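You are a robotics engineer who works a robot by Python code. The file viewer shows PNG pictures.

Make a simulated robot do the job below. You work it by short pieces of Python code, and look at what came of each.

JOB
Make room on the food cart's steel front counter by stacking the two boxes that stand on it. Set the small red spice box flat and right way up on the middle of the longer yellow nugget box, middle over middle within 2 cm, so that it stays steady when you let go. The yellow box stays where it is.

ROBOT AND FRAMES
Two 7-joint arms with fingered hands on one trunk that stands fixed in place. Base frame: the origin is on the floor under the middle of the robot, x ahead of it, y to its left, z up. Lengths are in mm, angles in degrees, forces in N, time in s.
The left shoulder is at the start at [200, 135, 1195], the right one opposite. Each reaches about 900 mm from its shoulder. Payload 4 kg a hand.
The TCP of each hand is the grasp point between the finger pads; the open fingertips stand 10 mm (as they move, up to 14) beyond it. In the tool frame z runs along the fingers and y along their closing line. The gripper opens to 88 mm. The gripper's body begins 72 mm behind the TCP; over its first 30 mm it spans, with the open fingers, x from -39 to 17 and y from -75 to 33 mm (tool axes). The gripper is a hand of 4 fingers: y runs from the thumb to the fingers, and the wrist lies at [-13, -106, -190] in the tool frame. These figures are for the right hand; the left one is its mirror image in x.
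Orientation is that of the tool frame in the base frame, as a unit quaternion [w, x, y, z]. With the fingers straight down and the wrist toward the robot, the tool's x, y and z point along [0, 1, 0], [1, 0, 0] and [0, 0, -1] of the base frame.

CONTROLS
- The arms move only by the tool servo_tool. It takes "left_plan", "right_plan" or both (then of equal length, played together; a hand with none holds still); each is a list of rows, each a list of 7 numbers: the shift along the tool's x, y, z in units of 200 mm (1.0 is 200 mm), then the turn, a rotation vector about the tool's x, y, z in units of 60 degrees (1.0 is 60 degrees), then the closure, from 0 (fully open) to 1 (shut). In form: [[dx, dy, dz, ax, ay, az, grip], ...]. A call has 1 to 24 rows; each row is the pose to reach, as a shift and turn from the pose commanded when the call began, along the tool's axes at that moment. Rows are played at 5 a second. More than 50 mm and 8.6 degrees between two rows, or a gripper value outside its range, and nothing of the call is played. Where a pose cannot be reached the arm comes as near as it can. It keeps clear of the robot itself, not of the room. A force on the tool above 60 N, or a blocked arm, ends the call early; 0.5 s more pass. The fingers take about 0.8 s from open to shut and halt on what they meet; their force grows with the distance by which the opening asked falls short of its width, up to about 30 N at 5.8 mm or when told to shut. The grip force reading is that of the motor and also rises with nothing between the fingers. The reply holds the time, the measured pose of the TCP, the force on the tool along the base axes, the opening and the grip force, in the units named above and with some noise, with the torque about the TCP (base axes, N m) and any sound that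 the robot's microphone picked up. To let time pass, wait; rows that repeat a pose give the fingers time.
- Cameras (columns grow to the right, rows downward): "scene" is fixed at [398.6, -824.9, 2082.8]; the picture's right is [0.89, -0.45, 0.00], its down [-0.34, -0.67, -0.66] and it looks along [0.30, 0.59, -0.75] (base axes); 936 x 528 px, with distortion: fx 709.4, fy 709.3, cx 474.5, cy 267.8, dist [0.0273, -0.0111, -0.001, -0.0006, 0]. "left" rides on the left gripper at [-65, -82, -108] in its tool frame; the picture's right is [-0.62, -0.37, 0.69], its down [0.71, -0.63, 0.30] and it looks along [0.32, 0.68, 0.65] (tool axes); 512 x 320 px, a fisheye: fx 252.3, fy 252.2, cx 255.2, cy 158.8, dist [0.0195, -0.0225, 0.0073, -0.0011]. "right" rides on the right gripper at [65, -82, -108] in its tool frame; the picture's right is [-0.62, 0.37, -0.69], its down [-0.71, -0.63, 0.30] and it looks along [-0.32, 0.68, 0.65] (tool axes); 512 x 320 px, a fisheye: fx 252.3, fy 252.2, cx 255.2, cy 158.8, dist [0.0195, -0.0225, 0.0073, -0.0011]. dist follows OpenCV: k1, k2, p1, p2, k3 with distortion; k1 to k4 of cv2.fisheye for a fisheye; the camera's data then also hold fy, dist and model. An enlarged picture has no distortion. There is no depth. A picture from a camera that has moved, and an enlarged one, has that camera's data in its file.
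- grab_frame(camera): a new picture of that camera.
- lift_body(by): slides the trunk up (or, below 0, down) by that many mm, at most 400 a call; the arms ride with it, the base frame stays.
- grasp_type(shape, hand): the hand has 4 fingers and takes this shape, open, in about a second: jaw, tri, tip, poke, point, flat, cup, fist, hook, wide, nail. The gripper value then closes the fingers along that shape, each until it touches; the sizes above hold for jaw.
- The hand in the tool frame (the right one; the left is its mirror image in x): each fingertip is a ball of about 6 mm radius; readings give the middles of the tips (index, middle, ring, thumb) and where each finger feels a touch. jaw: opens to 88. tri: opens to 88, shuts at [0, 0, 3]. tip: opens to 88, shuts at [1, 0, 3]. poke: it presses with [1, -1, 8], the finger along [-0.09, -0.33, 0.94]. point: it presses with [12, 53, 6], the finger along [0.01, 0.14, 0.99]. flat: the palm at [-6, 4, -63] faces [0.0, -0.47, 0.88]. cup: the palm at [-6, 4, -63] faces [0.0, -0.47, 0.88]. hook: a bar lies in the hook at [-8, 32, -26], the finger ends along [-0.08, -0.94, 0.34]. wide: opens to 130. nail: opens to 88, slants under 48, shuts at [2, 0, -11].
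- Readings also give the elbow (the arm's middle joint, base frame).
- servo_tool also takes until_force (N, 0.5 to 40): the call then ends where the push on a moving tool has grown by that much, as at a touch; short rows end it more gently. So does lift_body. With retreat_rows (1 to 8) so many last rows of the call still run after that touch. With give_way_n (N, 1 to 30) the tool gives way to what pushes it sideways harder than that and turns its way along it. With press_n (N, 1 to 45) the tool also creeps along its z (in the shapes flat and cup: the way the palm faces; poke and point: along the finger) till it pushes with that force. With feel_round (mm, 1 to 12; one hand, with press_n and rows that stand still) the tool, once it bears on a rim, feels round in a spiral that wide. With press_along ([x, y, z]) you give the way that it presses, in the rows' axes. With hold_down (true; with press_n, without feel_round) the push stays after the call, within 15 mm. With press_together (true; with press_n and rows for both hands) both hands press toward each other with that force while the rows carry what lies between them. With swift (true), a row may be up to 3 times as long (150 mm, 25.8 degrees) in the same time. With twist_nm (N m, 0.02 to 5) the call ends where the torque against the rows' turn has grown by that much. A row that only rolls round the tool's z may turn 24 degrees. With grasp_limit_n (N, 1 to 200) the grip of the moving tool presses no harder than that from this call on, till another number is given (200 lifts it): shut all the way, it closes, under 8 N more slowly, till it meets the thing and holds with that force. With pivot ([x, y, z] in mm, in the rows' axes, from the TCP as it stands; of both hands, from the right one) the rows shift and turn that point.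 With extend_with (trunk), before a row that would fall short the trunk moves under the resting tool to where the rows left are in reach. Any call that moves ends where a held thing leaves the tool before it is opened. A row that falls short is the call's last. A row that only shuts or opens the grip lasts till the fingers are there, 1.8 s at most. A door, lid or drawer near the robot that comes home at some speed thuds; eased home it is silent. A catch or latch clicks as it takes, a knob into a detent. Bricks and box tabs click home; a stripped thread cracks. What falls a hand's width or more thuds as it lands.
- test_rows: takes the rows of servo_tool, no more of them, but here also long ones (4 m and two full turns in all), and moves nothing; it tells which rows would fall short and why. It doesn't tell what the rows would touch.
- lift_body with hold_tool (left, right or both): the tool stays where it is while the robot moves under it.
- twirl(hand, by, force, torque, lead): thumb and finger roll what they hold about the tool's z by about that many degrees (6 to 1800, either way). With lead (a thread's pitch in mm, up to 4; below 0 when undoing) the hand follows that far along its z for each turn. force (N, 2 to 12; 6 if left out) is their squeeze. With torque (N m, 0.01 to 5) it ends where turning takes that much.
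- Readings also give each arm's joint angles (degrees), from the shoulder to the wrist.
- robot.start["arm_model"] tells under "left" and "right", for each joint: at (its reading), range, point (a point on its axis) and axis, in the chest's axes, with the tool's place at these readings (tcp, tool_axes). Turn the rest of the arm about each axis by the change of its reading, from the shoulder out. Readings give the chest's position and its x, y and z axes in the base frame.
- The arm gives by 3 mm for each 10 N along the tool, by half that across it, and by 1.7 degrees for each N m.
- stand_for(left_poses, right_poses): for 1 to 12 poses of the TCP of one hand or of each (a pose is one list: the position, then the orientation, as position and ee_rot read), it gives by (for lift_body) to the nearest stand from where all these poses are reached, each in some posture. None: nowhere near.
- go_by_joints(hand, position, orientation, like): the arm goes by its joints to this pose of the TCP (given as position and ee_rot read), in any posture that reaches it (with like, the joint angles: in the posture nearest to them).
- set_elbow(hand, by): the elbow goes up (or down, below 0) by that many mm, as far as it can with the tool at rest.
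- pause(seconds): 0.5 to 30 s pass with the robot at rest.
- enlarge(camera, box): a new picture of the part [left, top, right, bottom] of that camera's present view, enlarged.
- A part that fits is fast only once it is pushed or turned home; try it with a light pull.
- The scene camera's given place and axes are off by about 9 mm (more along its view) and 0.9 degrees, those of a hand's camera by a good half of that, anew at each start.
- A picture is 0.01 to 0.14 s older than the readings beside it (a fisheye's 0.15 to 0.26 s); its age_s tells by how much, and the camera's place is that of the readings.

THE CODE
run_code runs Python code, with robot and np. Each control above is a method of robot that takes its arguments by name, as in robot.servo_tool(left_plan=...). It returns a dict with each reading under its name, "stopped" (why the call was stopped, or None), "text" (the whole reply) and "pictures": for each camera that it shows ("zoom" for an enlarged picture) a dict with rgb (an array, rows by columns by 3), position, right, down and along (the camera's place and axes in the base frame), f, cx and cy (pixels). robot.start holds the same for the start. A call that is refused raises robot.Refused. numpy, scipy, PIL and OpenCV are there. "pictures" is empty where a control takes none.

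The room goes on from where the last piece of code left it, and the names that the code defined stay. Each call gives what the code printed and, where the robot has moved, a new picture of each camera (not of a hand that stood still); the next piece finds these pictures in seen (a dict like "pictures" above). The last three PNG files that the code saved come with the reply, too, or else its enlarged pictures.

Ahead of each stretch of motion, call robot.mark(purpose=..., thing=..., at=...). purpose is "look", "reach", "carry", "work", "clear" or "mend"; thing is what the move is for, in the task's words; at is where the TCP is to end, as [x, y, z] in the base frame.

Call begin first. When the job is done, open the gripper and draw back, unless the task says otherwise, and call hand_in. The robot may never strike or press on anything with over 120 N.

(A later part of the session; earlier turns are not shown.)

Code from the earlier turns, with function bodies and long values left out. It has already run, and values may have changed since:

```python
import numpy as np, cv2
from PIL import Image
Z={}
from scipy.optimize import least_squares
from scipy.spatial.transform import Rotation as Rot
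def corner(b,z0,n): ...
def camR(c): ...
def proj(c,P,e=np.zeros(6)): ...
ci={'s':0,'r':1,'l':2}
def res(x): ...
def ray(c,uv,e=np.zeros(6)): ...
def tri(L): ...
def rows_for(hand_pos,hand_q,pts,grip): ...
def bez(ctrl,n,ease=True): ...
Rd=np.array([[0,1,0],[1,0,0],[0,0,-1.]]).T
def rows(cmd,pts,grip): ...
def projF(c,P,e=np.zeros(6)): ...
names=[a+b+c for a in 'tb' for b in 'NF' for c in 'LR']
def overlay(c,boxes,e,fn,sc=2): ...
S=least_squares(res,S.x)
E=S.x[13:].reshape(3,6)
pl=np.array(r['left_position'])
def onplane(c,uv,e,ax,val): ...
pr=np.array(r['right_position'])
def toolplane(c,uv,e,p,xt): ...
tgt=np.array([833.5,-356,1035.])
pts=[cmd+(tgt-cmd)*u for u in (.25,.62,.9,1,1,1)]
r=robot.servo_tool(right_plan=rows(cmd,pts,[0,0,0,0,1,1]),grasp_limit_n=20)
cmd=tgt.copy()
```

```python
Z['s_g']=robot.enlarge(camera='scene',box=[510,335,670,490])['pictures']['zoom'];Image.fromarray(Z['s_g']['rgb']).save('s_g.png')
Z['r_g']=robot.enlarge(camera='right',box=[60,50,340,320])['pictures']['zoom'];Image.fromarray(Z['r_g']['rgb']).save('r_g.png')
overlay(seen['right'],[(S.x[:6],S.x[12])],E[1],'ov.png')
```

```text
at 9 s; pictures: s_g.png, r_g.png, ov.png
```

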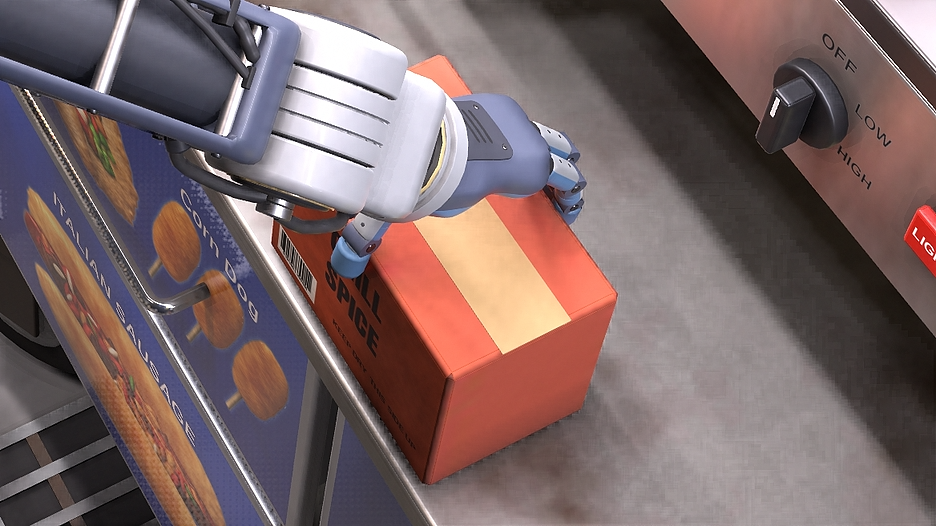

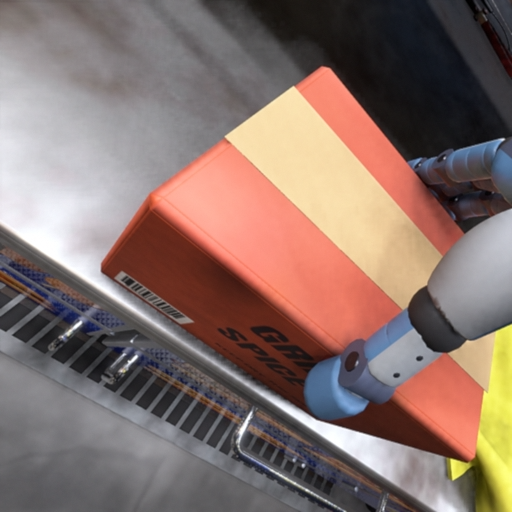

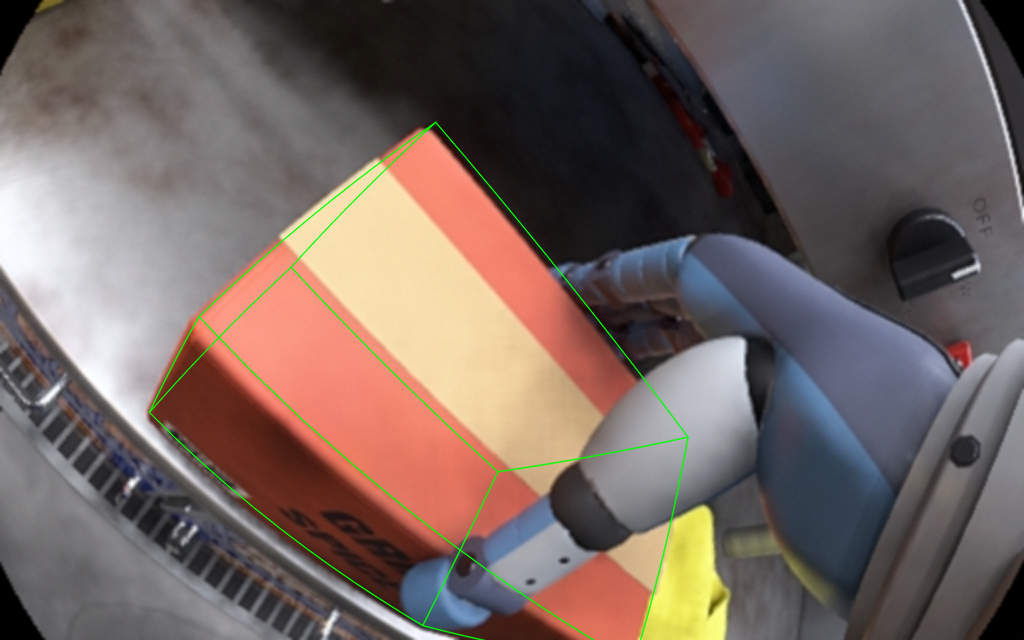

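```python
robot.mark(purpose='carry',thing='small red spice box',at=[857,50,1133])
tgt=cmd+np.array([2,0,30.])
pts=[cmd+(tgt-cmd)*u for u in (.15,.4,.72,1)]
r=robot.servo_tool(right_plan=rows(cmd,pts,1));cmd=tgt.copy()
def show(r):
    print(r['t'],r['stopped'])
    for l in r['text'].split('\n'):
        if not l.startswith(('left_','chest','trunk','t:')): print(l)
show(r)
Z['s_g2']=robot.enlarge(camera='scene',box=[510,335,670,490])['pictures']['zoom'];Image.fromarray(Z['s_g2']['rgb']).save('s_g2.png')
Z['r_g2']=robot.enlarge(camera='right',box=[60,50,340,320])['pictures']['zoom'];Image.fromarray(Z['r_g2']['rgb']).save('r_g2.png')
```

```text
9.7 None
right_position: [834.9, -355.3, 1066.7]
right_ee_rot: [-0.001, 0.707, 0.707, 0.0]
right_contact_force: [0.3, 0.2, -3.7]
right_wrist_torque: [0.05, -0.05, -0.02]
right_width: 91.5
right_grip_force: 19.1
right_shape: wide
right_fingertips: [[4.7, 49.3, 2.3], [-10.6, 47.0, 4.0], [-23.1, 47.2, -0.1], [2.3, -59.7, -3.1]]
right_touch: [[4.9, 43.4, -7.7], [-10.2, 43.3, 4.0], [-22.8, 42.0, -0.1], [2.1, -53.8, -9.8]]
right_joint angles: [24.1, 48.0, 0.4, 76.6, 34.7, 24.9, -51.7]
right_elbow: [467.4, -254.3, 1406.9]
right joints allow a turn about the tool's z of: [110.0, -60.0]
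at 10 s; pictures: scene, right, s_g2.png, r_g2.png
```

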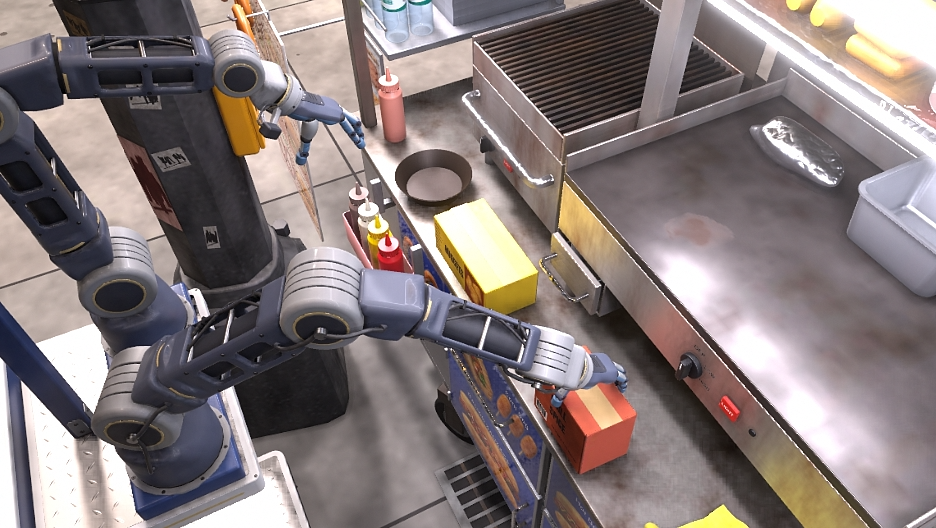

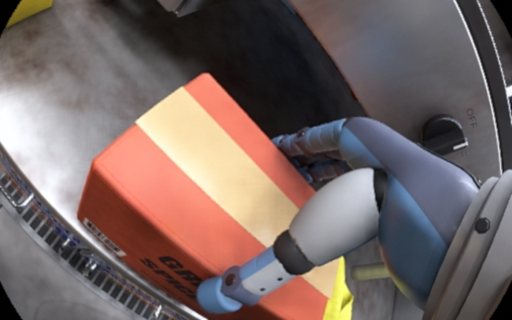

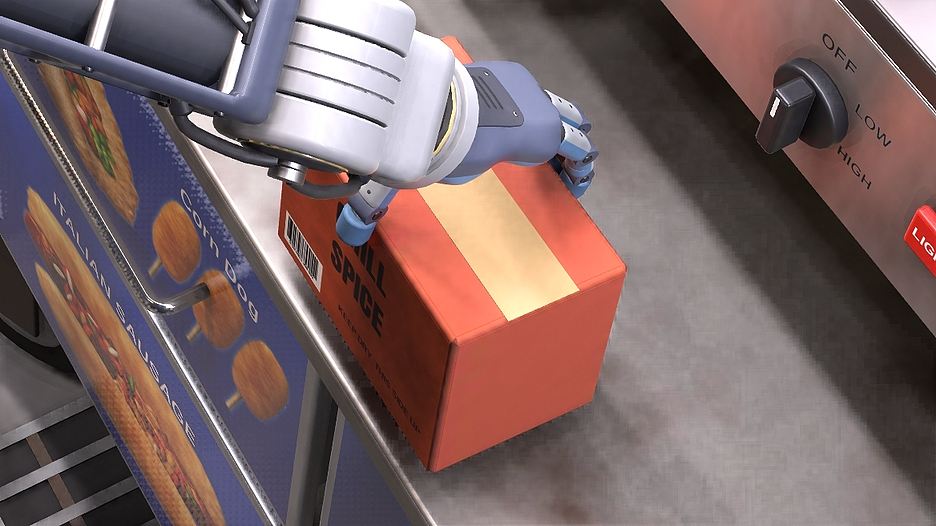

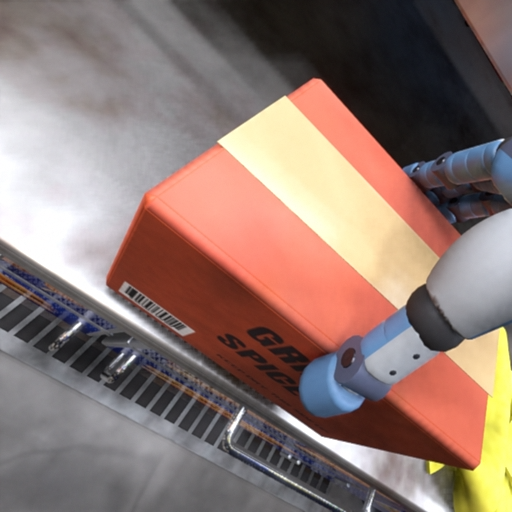

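```python
r=robot.pause(seconds=1.0);show(r)
Z['r_g3']=robot.enlarge(camera='right',box=[60,50,340,320])['pictures']['zoom'];Image.fromarray(Z['r_g3']['rgb']).save('r_g3.png')
Z['s_g3']=robot.enlarge(camera='scene',box=[510,335,670,490])['pictures']['zoom'];Image.fromarray(Z['s_g3']['rgb']).save('s_g3.png')
```

```text
10.7 None
right_position: [835.4, -357.0, 1066.1]
right_ee_rot: [-0.001, 0.707, 0.707, 0.0]
right_contact_force: [0.6, -0.2, -4.0]
right_mean force: [0.02, 0.12, -5.0]
right_wrist_torque: [-0.01, -0.05, -0.02]
right_width: 90.2
right_grip_force: 19.4
right_shape: wide
right_fingertips: [[5.4, 48.8, 2.0], [-9.2, 46.4, 4.1], [-23.1, 47.2, -0.1], [1.0, -59.7, -2.3]]
right_touch: [[6.7, 43.0, -7.4], [-9.6, 43.6, 4.2], [-22.9, 42.9, -0.8], [1.3, -53.9, -10.0]]
right_joint angles: [24.2, 48.0, 0.4, 76.6, 34.7, 24.9, -51.8]
right_elbow: [467.4, -254.3, 1406.9]
at 11 s; pictures: scene, r_g3.png, s_g3.png
```

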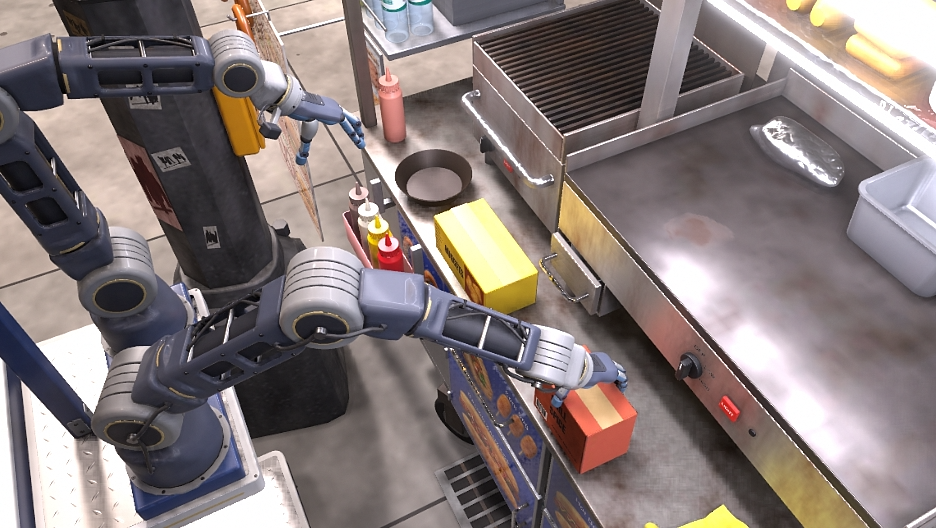

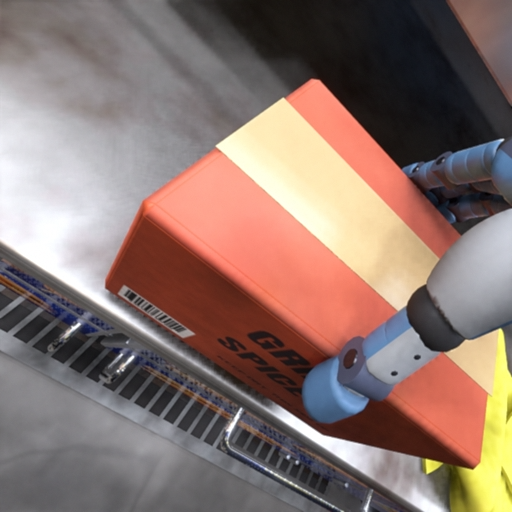

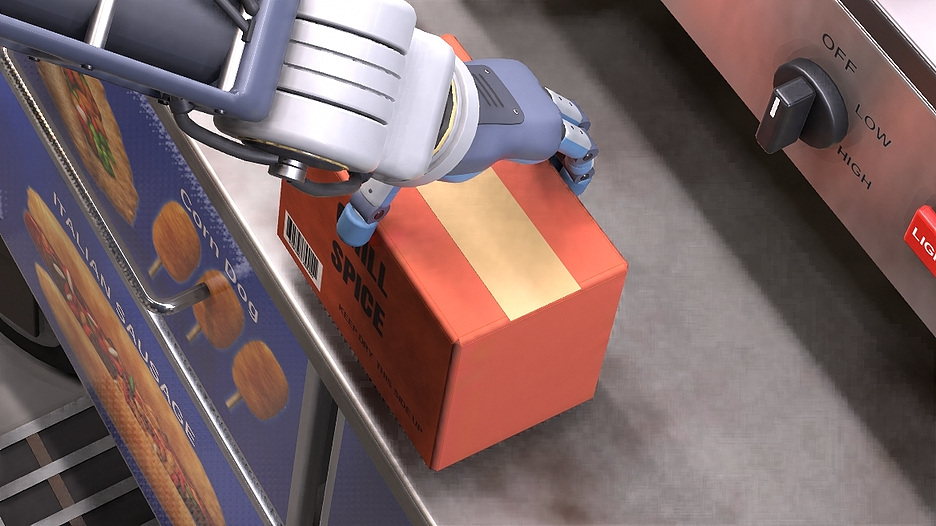

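```python
tgt=np.array([858,50,1158.])
pts=bez([cmd,[838,-350,1165],[835,-200,1175],[850,10,1180],tgt],17)
print(np.c_[pts,np.linalg.norm(np.diff(np.vstack([cmd,pts]),axis=0),axis=1)])
t=robot.test_rows(right_plan=rows(cmd,list(pts)+[tgt-[0,0,30]],1));print(t['text'])
g=robot.enlarge(camera='right',box=[60,50,340,320]);Z['r_g4']=g['pictures']['zoom'];print(g.get('t'),g['text'][:200])
Image.fromarray(np.hstack([Z['r_g3']['rgb'],Z['r_g4']['rgb']])).save('cmp.png')
def flow(a,b,P):
    A=cv2.cvtColor(a['rgb'],cv2.COLOR_RGB2GRAY);B=cv2.cvtColor(b['rgb'],cv2.COLOR_RGB2GRAY)
    P=np.float32(P).reshape(-1,1,2);Q,st,_=cv2.calcOpticalFlowPyrLK(A,B,P,None,winSize=(25,25));return (Q-P).reshape(-1,2)
P=[(143,203),(217,147),(285,98),(155,310),(245,350),(470,462)]
print(flow(Z['r_g2'],Z['r_g3'],P));print(flow(Z['r_g3'],Z['r_g4'],P))
```

```text
[[ 835.78 -354.41 1077.03   12.14]
 [ 836.23 -346.33 1098.22   22.68]
 [ 836.72 -326.39 1120.9    30.2 ]
 [ 837.24 -300.56 1136.75   30.31]
 [ 837.9  -272.28 1147.76   30.35]
 [ 838.7  -242.95 1155.59   30.37]
 [ 839.67 -213.13 1161.27   30.37]
 [ 840.81 -183.06 1165.37   30.37]
 [ 842.12 -152.85 1168.26   30.37]
 [ 843.61 -122.57 1170.15   30.37]
 [ 845.3   -92.26 1171.15   30.37]
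 [ 847.21  -61.95 1171.3    30.37]
 [ 849.37  -31.66 1170.52   30.37]
 [ 851.87   -1.45 1168.55   30.37]
 [ 854.4    24.04 1165.37   25.81]
 [ 856.61   41.67 1161.38   18.21]
 [ 858.     50.   1158.      9.1 ]]
every row is in reach
right fingertips at the last pose, as now bent (base frame): [[906.0, 55.0, 1127.0], [904.0, 41.0, 1125.0], [904.0, 27.0, 1129.0], [797.0, 51.0, 1132.0]]
None 1.26 times; it has an f, cx and cy of its own
[[-1.81  6.47]
 [-1.64  4.47]
 [-1.76  2.09]
 [-0.38  2.8 ]
 [ 0.28  2.38]
 [-0.27 -1.21]]
[[-0.01  0.17]
 [-0.06 -0.  ]
 [ 0.02 -0.06]
 [ 0.01 -0.  ]
 [ 0.01 -0.  ]
 [-0.07 -0.02]]
at 11 s; pictures: scene, cmp.png
```

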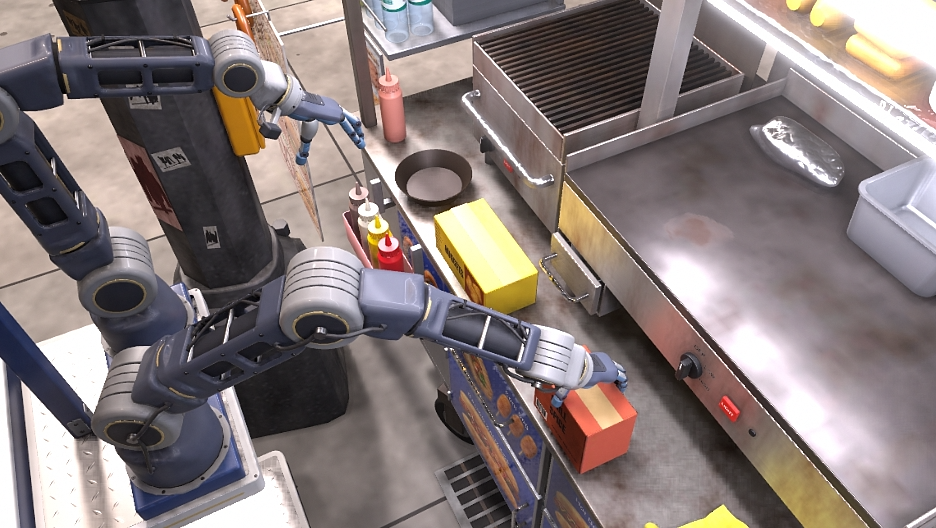

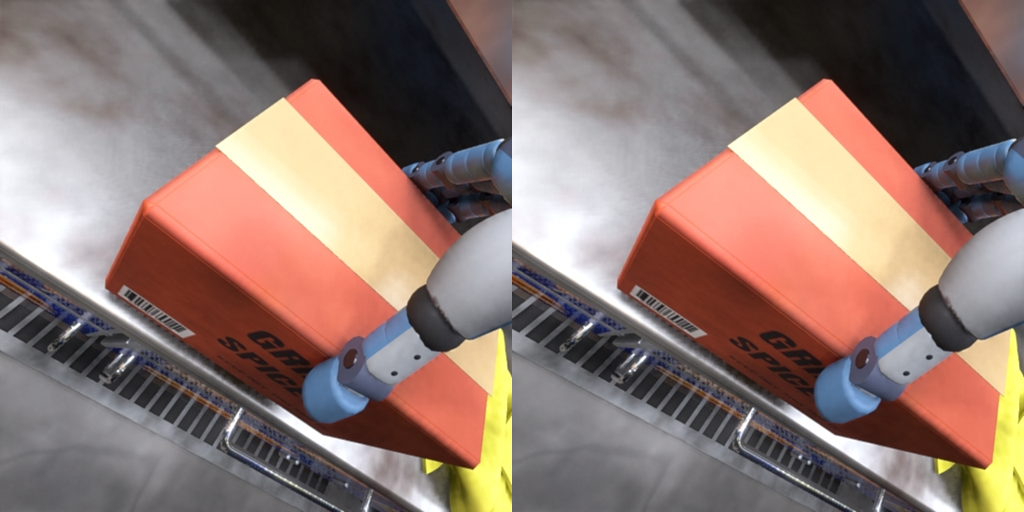

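```python
dims=S.x[3:6].copy()
def cornerP(x,n,d=dims):
    p=np.array([(-1 if n[1]=='N' else 1)*d[0]/2,(1 if n[2]=='L' else -1)*d[1]/2,(1 if n[0]=='t' else -1)*d[2]/2])
    return x[:3]+Rot.from_rotvec(np.radians(x[3:6])).apply(p)
def fitpose(o,x0,d=dims):
    f=lambda x:np.concatenate([proj(Z[k],cornerP(x,n,d),E[ci[k[0]]])-uv for k,pp in o.items() for n,uv in pp.items()])
    s=least_squares(f,x0);return s.x,s.fun
x,fu=fitpose({'s_g3':{'tFL':(452,32),'tFR':(629,263),'tNR':(457,342),'bNL':(277,234),'bNR':(434,472),'bFR':(594,398)},
 'r_g3':{'tNL':(141,203),'tFL':(316,76),'tNR':(476,469),'bNL':(104,288)}},np.r_[832,-358,1015,0,0,0])
print(x,fu,'offset',x[:3]-np.array(r['right_position']))
AM=robot.start['arm_model']['right'];ch=np.array(r['chest position'])
def fk(q):
    pts=[np.array(p,float) for p in AM['point']]+[np.array(AM['tcp'],float)];ax=[np.array(a,float) for a in AM['axis']];T=np.array(AM['tool_axes']).T
    for i in range(7):
        R=Rot.from_rotvec(ax[i]*np.radians(q[i]-AM['at'][i])).as_matrix()
        for j in range(i+1,8): pts[j]=pts[i]+R@(pts[j]-pts[i])
        for j in range(i+1,7): ax[j]=R@ax[j]
        T=R@T
    return np.array(pts)+ch,T
q=np.array(r['right_joint angles'])
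print(fk(q)[0])
for p in pts:
    q_=q.copy()
    q=least_squares(lambda a:np.r_[fk(a)[0][-1]-p,300*Rot.from_matrix(fk(a)[1]@Rd.T).as_rotvec(),.05*(a-q_)],q).x
P,_=fk(q);print(q);print(P)
def segd(a,b,p):
    t=np.clip((p-a)@(b-a)/((b-a)@(b-a)),0,1);return np.linalg.norm(a+t*(b-a)-p)
for n,p in [('cam',[508,37,1439]),('index',[639,96,1328]),('knuckle',[618,92,1398]),('thumb',[540,101,1328]),('wrist',[483,114,1520])]:
    print(n,[round(segd(P[i],P[i+1],np.array(p))) for i in range(2,7)])
```

```text
[ 832.63 -362.36 1016.53   -4.03    1.8    -0.82] [ 1.05  0.6   2.63  1.38 -0.01  1.17 -0.    1.78 -1.37  2.42  1.99 -0.2  -2.67 -0.51  0.37 -0.95  2.58 -0.87 -2.23 -3.45] offset [ -2.77  -5.36 -49.57]
[[ 200.8  -135.2  1044.7 ]
 [ 200.7  -135.19 1194.7 ]
 [ 273.85 -168.16 1267.07]
 [ 467.47 -254.9  1408.59]
 [ 563.74 -297.45 1381.1 ]
 [ 727.58 -369.49 1257.85]
 [ 769.77 -369.5  1201.94]
 [ 833.65 -356.91 1068.03]]
[-33.71  45.1  -29.84  70.78  18.05  32.82   6.3 ]
[[ 200.8  -135.2  1044.7 ]
 [ 200.69 -135.16 1194.7 ]
 [ 264.32  -92.73 1271.04]
 [ 441.92    3.78 1426.54]
 [ 548.66   24.53 1423.26]
 [ 752.08   37.39 1347.9 ]
 [ 794.22   37.39 1291.96]
 [ 858.     50.   1158.  ]]
cam [75, 25, 45, 261, 322]
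index [239, 149, 87, 129, 170]
knuckle [199, 100, 63, 153, 213]
thumb [170, 122, 119, 222, 265]
wrist [150, 138, 147, 328, 393]
at 11 s; pictures: none, as the robot has not moved
```

```python
x_c,fu=fitpose({'s_g':{'tFL':(442,53),'tFR':(619,294),'tNR':(448,377),'bNL':(272,243),'bNR':(426,486),'bFR':(583,408)},
 'r_g':{'tNL':(149,196),'tFL':(326,64),'tNR':(473,462),'bNL':(100,270)}},np.r_[832,-358,1000,0,0,0])
print(x_c,fu)
x_s,fu=fitpose({'s_g3':{'tFL':(452,32),'tFR':(629,263),'tNR':(457,342),'bNL':(277,234),'bNR':(434,472),'bFR':(594,398)}},x);print(x_s,fu)
x_r,fu=fitpose({'r_g3':{'tNL':(141,203),'tFL':(316,76),'tNR':(476,469),'bNL':(104,288)}},x);print(x_r,fu)
```

```text
[ 833.54 -358.4   991.05   -0.34   -0.06   -0.04] [ 2.64  0.25  1.7  -0.55  1.99  0.09 -0.99  1.83 -0.95  1.71  1.16 -0.47 -2.25 -0.21  1.51 -0.35 -0.22  0.71 -1.4  -1.78]
[ 834.54 -359.73 1011.89   -3.98    1.81   -0.76] [ 0.31  0.62  1.21  0.28 -0.45 -0.19  0.03  0.93 -1.79  0.39  0.7  -1.98]
[ 832.59 -363.24 1015.28   -4.36    2.05   -1.13] [-0.65  0.31  0.03  2.16  1.44 -0.56 -0.64 -2.15]
at 11 s; pictures: none, as the robot has not moved
```

```python
Rc=Rd.copy()   # commanded orientation of right tool
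def rows2(cmd,Rc,pts,rvs,grip):
    return [[float(a) for a in Rc.T@(np.array(p)-cmd)/200]+[float(a) for a in Rc.T@np.array(rv)/60]+[float(g)] for p,rv,g in zip(pts,rvs,np.broadcast_to(grip,len(pts)))]
tgt=np.array([855,49,1162.]);n=18
pts=bez([cmd,[838,-350,1175],[835,-200,1185],[848,15,1192],tgt],n)
rv=np.array([4.0,-1.85,0.95]);u=np.linspace(0,1,n+1)[1:];u=u*u*(3-2*u)
RP=rows2(cmd,Rc,pts,[rv*a for a in u],1)
lcmd=np.array(robot.start['left_position']);ltgt=lcmd+[-35,130,0]
ul=np.clip(np.arange(1,n+1)/11,0,1);ul=ul*ul*(3-2*ul)
LP=rows(lcmd,[lcmd+(ltgt-lcmd)*a for a in ul],0)
t=robot.test_rows(right_plan=RP,left_plan=LP);print(t['text'])
if 'every row is in reach' in t['text']:
    robot.mark(purpose='carry',thing='small red spice box',at=[855,49,1139])
    r=robot.servo_tool(right_plan=RP,left_plan=LP);show(r);print(r['left_position'],r['left_contact_force'])
    cmd=tgt.copy();Rc=Rot.from_rotvec(np.radians(rv)).as_matrix()@Rc;lcmd=ltgt
    Z['s_p']=robot.enlarge(camera='scene',box=[410,160,570,335])['pictures']['zoom'];Image.fromarray(Z['s_p']['rgb']).save('s_p.png')
```

```text
every row is in reach
left fingertips at the last pose, as now bent (base frame): [[602.0, 226.0, 1330.0], [603.0, 240.0, 1329.0], [603.0, 254.0, 1332.0], [503.0, 231.0, 1331.0]]
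right fingertips at the last pose, as now bent (base frame): [[903.0, 55.0, 1163.0], [901.0, 41.0, 1160.0], [901.0, 27.0, 1163.0], [794.0, 49.0, 1164.0]]
15.4 None
right_position: [855.5, 50.5, 1162.3]
right_ee_rot: [-0.012, 0.699, 0.714, 0.036]
right_contact_force: [0.0, -0.2, -4.9]
right_wrist_torque: [0.0, -0.04, -0.02]
right_width: 92.1
right_grip_force: 19.8
right_shape: wide
right_fingertips: [[5.4, 48.8, 2.0], [-9.2, 46.4, 4.1], [-23.1, 47.2, 1.4], [1.0, -59.7, -2.3]]
right_touch: [[5.2, 43.8, -5.9], [-8.6, 43.3, 3.9], [-23.3, 43.1, 1.5], [1.1, -53.1, -10.4]]
right_joint angles: [-30.6, 41.5, -24.7, 75.0, 19.2, 28.0, 3.6]
right_elbow: [437.5, -14.8, 1442.4]
left joints allow a turn about the tool's z of: [120.0, -160.0]
right joints allow a turn about the tool's z of: [70.0, -90.0]
[552.1, 231.5, 1331.7] [-0.1, -0.1, -0.1]
at 15 s; pictures: scene, right, left, s_p.png
```

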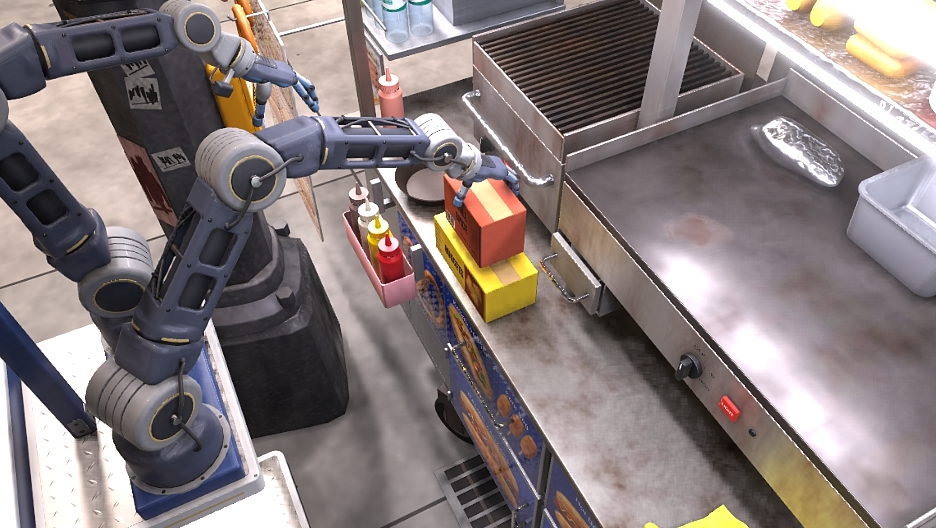

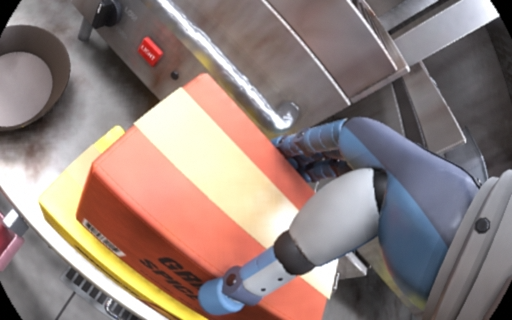

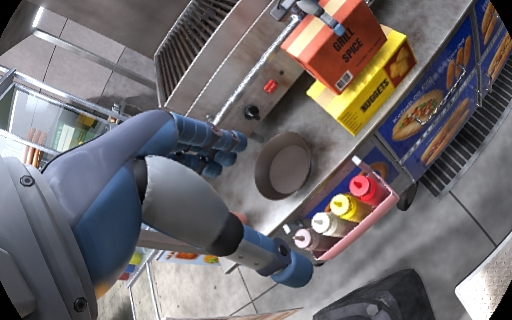

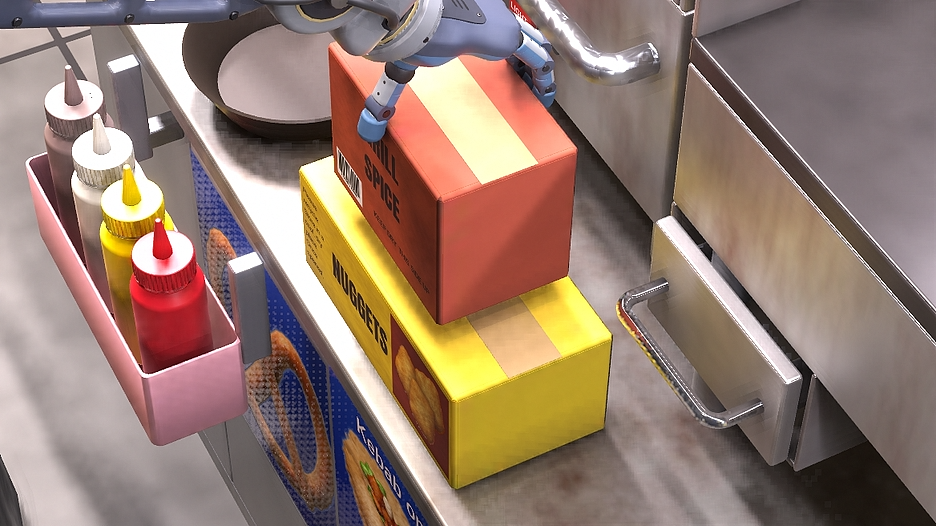

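```python
Z['l_p']=robot.enlarge(camera='left',box=[270,0,425,145])['pictures']['zoom'];Image.fromarray(Z['l_p']['rgb']).save('l_p.png')
Z['r_p']=robot.enlarge(camera='right',box=[30,60,340,320])['pictures']['zoom'];Image.fromarray(Z['r_p']['rgb']).save('r_p.png')
for k in ['s_p','l_p','r_p']:
    print(k,{n:tuple(np.round(proj(Z[k],corner(S.x[6:12],S.x[12],n),E[ci[k[0]]])).astype(int).tolist()) for n in names})
```

```text
s_p {'tNL': (299, 167), 'tNR': (454, 400), 'tFL': (447, 115), 'tFR': (613, 336), 'bNL': (305, 260), 'bNR': (453, 490), 'bFL': (447, 208), 'bFR': (604, 427)}
l_p {'tNL': (153, 433), 'tNR': (389, 182), 'tFL': (83, 372), 'tFR': (270, 153), 'bNL': (200, 473), 'bNR': (413, 262), 'bFL': (131, 414), 'bFR': (304, 225)}
r_p {'tNL': (103, 242), 'tNR': (370, 416), 'tFL': (251, 148), 'tFR': (414, 294), 'bNL': (115, 268), 'bNR': (321, 398), 'bFL': (230, 186), 'bFR': (369, 301)}
at 15 s; pictures: l_p.png, r_p.png
```

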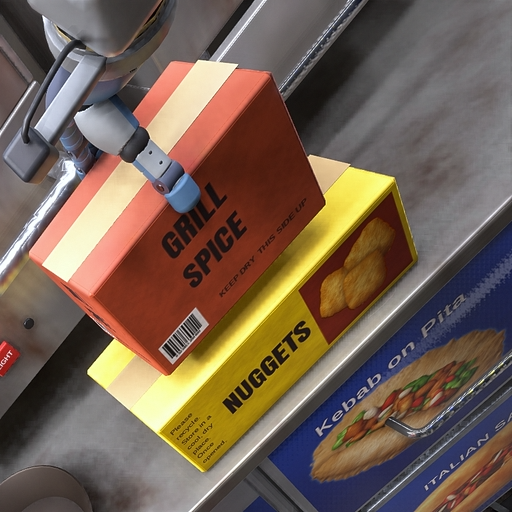

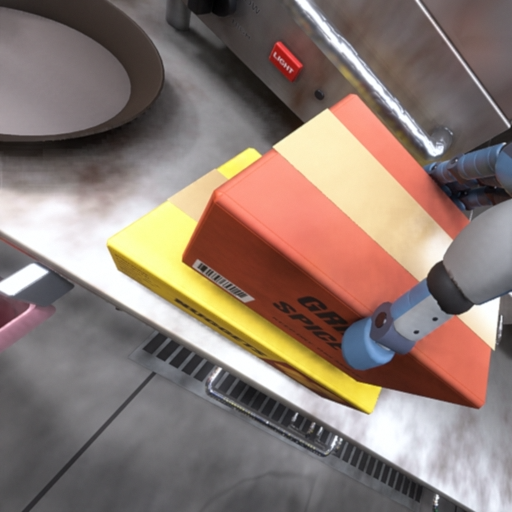

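```python
oy={'s_p':{'tNL':(299,167),'tNR':(454,402),'tFR':(613,335),'bNL':(306,262),'bNR':(454,490),'bFR':(605,428)},
'l_p':{'tNL':(157,433),'tNR':(396,177),'tFL':(86,372),'bNL':(204,473),'bNR':(418,260)},
'r_p':{'tNL':(106,242),'tNR':(371,415),'tFL':(251,147),'bNL':(118,268)}}
orr={'s_p':{'tNL':(328,45),'tNR':(439,198),'tFR':(578,148),'bNL':(334,172),'bNR':(438,326),'bFR':(569,275)},
'l_p':{'tNL':(91,298),'tFL':(27,255),'tFR':(171,60),'tNR':(271,71),'bNR':(327,203),'bNL':(167,377)},
'r_p':{'tNL':(213,190),'tFL':(354,92),'tNR':(482,409),'bNL':(181,261)}}
dy=S.x[9:12].copy()
xy,fu=fitpose(oy,np.r_[855,48,981,0,0,0],dy);print(xy,fu)
xr,fu=fitpose(orr,np.r_[855,48,1110,0,0,0]);print(xr,fu)
print('rel',xr-xy,'gap',xr[2]-dims[2]/2-(xy[2]+dy[2]/2))
print([cornerP(xr,n) for n in names[4:]])
```

```text
[854.11  46.21 981.87  -0.36  -0.11   0.04] [ 0.28  2.06 -0.23 -1.52  0.24  1.82  0.27  0.23 -0.33  1.15  0.3   0.51 -1.94 -1.27 -4.29  1.88 -1.58 -1.09 -1.72 -1.04 -2.8  -0.87 -0.92  2.42
  0.41  3.2   1.13  2.11 -0.54  1.85]
[ 854.45   48.27 1112.4    -0.29    0.36   -0.23] [ 1.34 -1.66 -0.33 -1.    0.8  -0.94  1.37  2.34  0.05  0.98  0.34  2.56 -3.74 -2.57 -1.28 -2.12 -2.25  1.68 -3.82  2.62 -3.03  2.79  0.36 -0.19
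 -0.79  3.91  0.77  2.46  1.69  2.91 -0.16  0.37]
rel [  0.34   2.07 130.53   0.07   0.47  -0.27] gap 23.23179127368803
[array([ 806.05,  126.52, 1053.15]), array([ 805.41,  -30.17, 1053.94]), array([ 902.74,  126.12, 1052.54]), array([ 902.11,  -30.56, 1053.33])]
at 15 s; pictures: none, as the robot has not moved
```

```python
dz=[4,9,14,18,20.5,22.5,24,25.5,27,28.5,30]
pts=[cmd+[0,-min(1,d/14)*1.5,-d] for d in dz]
robot.mark(purpose='carry',thing='small red spice box',at=[855,48,1138])
r=robot.servo_tool(right_plan=rows2(cmd,Rc,pts,[np.zeros(3)]*len(pts),1),until_force=4.5);show(r)
Z['s_q']=robot.enlarge(camera='scene',box=[410,160,570,335])['pictures']['zoom'];Image.fromarray(Z['s_q']['rgb']).save('s_q.png')
Z['l_q']=robot.enlarge(camera='left',box=[270,0,425,145])['pictures']['zoom'];Image.fromarray(Z['l_q']['rgb']).save('l_q.png')
```

```text
17.6 stopped in row 8 (right hand): the force on the tool changed by as much as was asked; the commanded pose now lies on the row's line, as far along as the tool got
right_position: [854.3, 47.9, 1141.7]
right_ee_rot: [-0.012, 0.699, 0.714, 0.035]
right_contact_force: [0.0, 0.0, -3.2]
right_wrist_torque: [-0.02, 0.0, 0.01]
right_width: 92.1
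right_grip_force: 19.7
right_shape: wide
right_fingertips: [[5.4, 48.8, 2.0], [-9.2, 46.4, 4.1], [-23.1, 47.2, 1.4], [1.0, -58.7, -2.6]]
right_touch: [[4.9, 43.8, -6.3], [-8.9, 43.5, 3.8], [-22.6, 42.9, 0.8], [1.8, -53.6, -10.5]]
right_joint angles: [-30.0, 42.5, -23.5, 77.2, 19.7, 24.8, 2.9]
right_elbow: [443.4, -14.8, 1437.1]
right joints allow a turn about the tool's z of: [70.0, -90.0]
stopped in row 8 (right hand): the force on the tool changed by as much as was asked; the commanded pose now lies on the row's line, as far along as the tool got
at 18 s; pictures: scene, right, s_q.png, l_q.png
```

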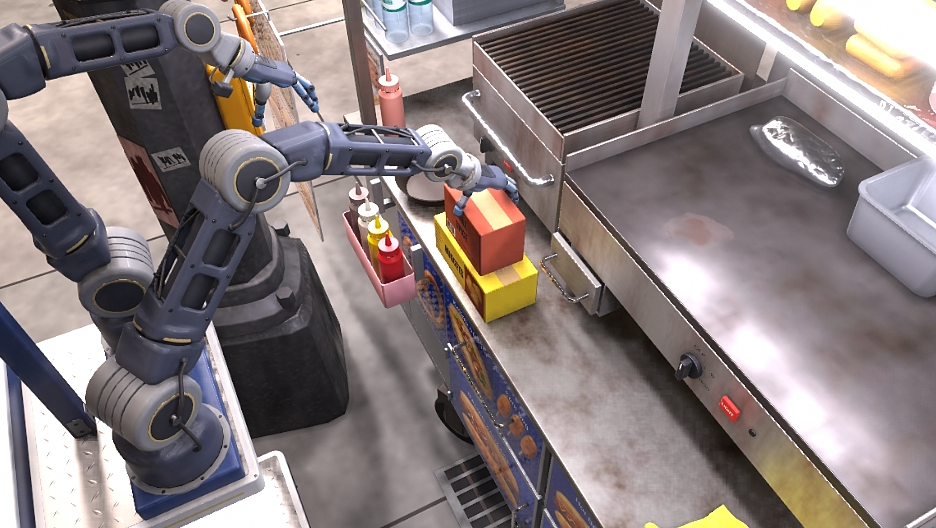

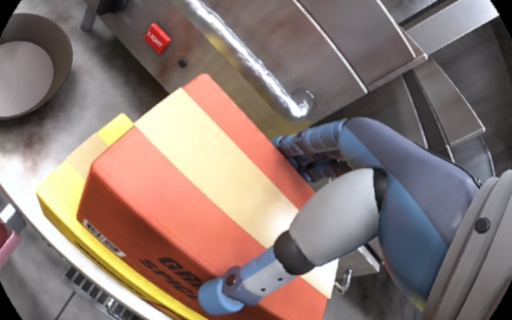

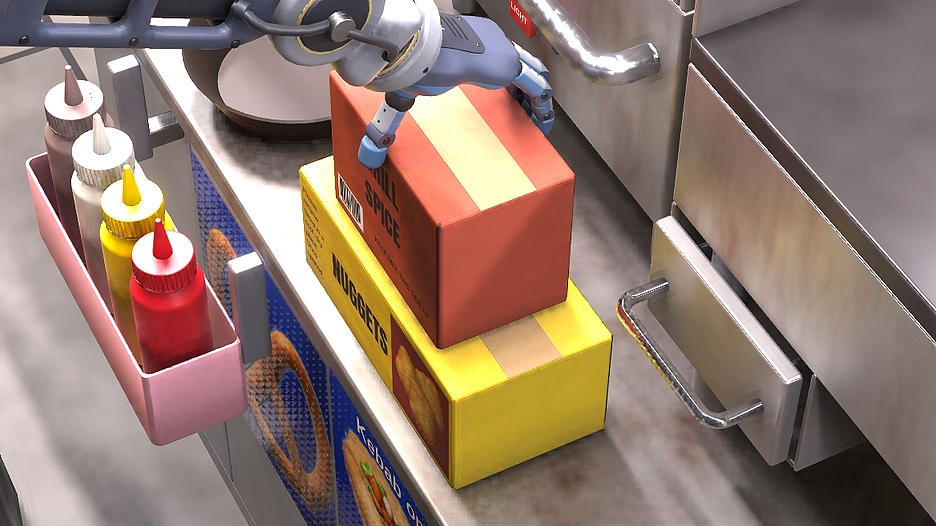

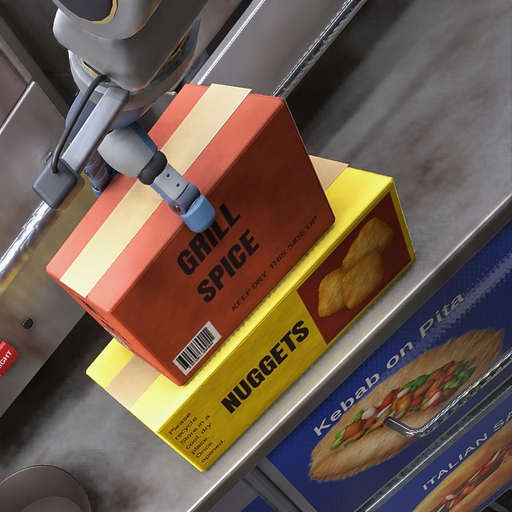

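```python
cmd=np.array([855,47.5,1141.5])
z3=np.zeros(3)
robot.mark(purpose='clear',thing='small red spice box',at=[700,-110,1260])
base=cmd+[0,0,-2]
back=bez([base,base+[0,0,110],[800,0,1255],[700,-110,1260]],10)
pts=[base]*5+list(back)
gr=[1,0.25,0.15,0,0]+[0]*10
print(back)
RP=rows2(cmd,Rc,pts,[z3]*len(pts),gr)
t=robot.test_rows(right_plan=RP);print(t['text'])
if 'every row is in reach' in t['text']:
    r=robot.servo_tool(right_plan=RP);show(r)
    Z['s_e']=robot.enlarge(camera='scene',box=[410,160,570,335])['pictures']['zoom'];Image.fromarray(Z['s_e']['rgb']).save('s_e.png')
    Z['l_e']=robot.enlarge(camera='left',box=[270,0,425,145])['pictures']['zoom'];Image.fromarray(Z['l_e']['rgb']).save('l_e.png')
```

```text
[[ 854.64   47.19 1154.18]
 [ 851.5    44.41 1181.37]
 [ 839.79   33.69 1214.18]
 [ 818.98   13.87 1236.57]
 [ 794.27  -10.54 1248.28]
 [ 768.9   -36.41 1254.14]
 [ 743.62  -62.87 1257.22]
 [ 722.33  -85.66 1258.79]
 [ 707.42 -101.86 1259.62]
 [ 700.   -110.   1260.  ]]
every row is in reach
right fingertips at the last pose, as now bent (base frame): [[748.0, -104.0, 1260.0], [746.0, -118.0, 1257.0], [746.0, -132.0, 1259.0], [640.0, -110.0, 1261.0]]
21.9 None
right_position: [699.1, -109.2, 1260.3]
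right_ee_rot: [-0.013, 0.699, 0.714, 0.036]
right_contact_force: [-0.3, -0.8, -0.8]
right_wrist_torque: [0.01, -0.02, -0.01]
right_width: 130.0
right_grip_force: 0.1
right_shape: wide
right_fingertips: [[5.1, 70.3, -12.5], [-8.9, 70.9, -12.1], [-23.4, 70.9, -13.9], [0.0, -71.0, -13.1]]
right_joint angles: [-22.4, 7.7, -24.9, 107.9, 17.2, 27.2, -13.6]
right_elbow: [284.1, -114.8, 1548.4]
right joints allow a turn about the tool's z of: [0.0, -140.0]
at 22 s; pictures: scene, right, s_e.png, l_e.png
```

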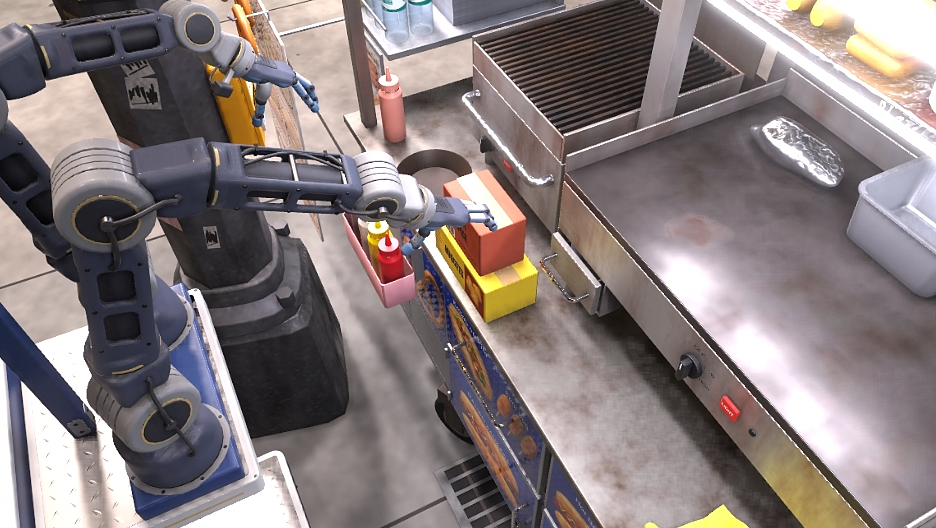

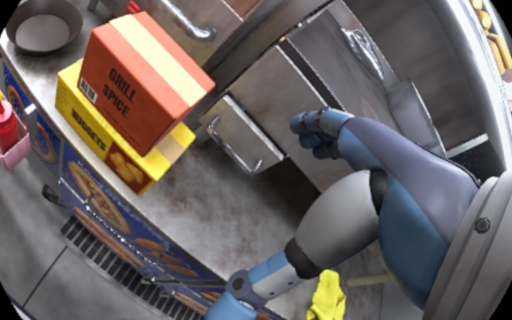

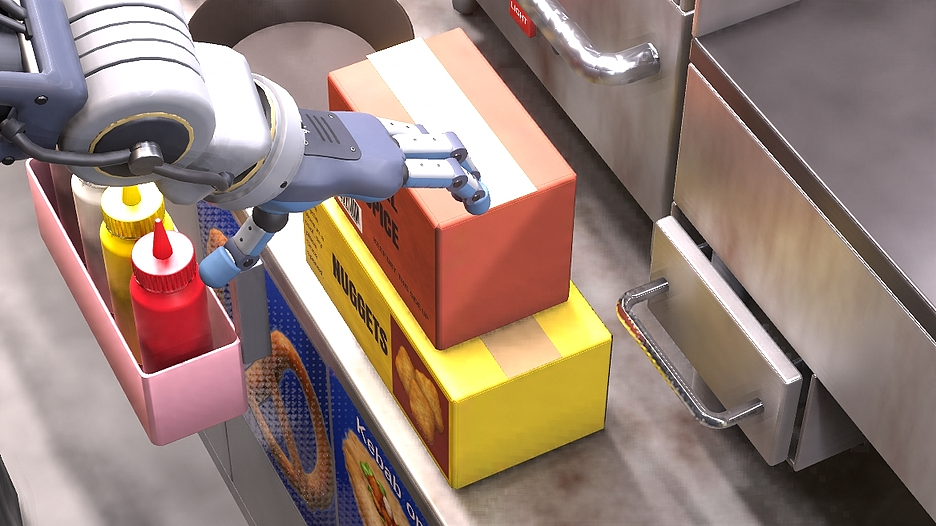

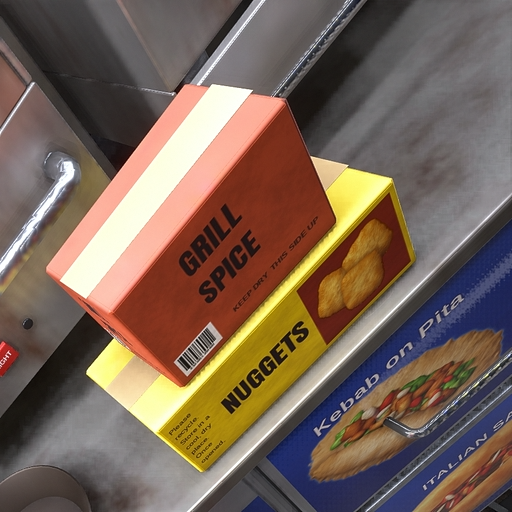

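```python
oy={'s_e':{'tNR':(454,402),'tFR':(613,335),'bNL':(306,262),'bNR':(454,490),'bFR':(605,428)},
'l_e':{'tNL':(156,433),'tNR':(394,178),'tFL':(85,372),'bNL':(203,473),'bNR':(416,260)}}
orr={'s_e':{'tNL':(327,74),'tFL':(461,27),'tNR':(439,226),'tFR':(577,175),'bNR':(438,351),'bFR':(569,299)},
'l_e':{'tNL':(110,313),'tFL':(45,270),'tFR':(186,83),'tNR':(286,97),'bNR':(337,221),'bNL':(183,388)}}
xy,fu=fitpose(oy,np.r_[855,48,981,0,0,0],dy);print(xy,np.abs(fu).max())
xr,fu=fitpose(orr,np.r_[855,48,1090,0,0,0]);print(xr,np.abs(fu).max())
print('rel',xr-xy,'gap',xr[2]-dims[2]/2-(xy[2]+dy[2]/2))
```

```text
[853.33  46.21 982.46  -0.23  -0.51   0.33] 1.3359952286202201
[ 852.39   45.71 1091.03   -0.42   -0.16    0.37] 2.1394076131086877
rel [ -0.94  -0.5  108.58  -0.18   0.34   0.04] gap 1.276466923487078
at 22 s; pictures: none, as the robot has not moved
```

Request:
hand_in()

```text
Handed in.
```

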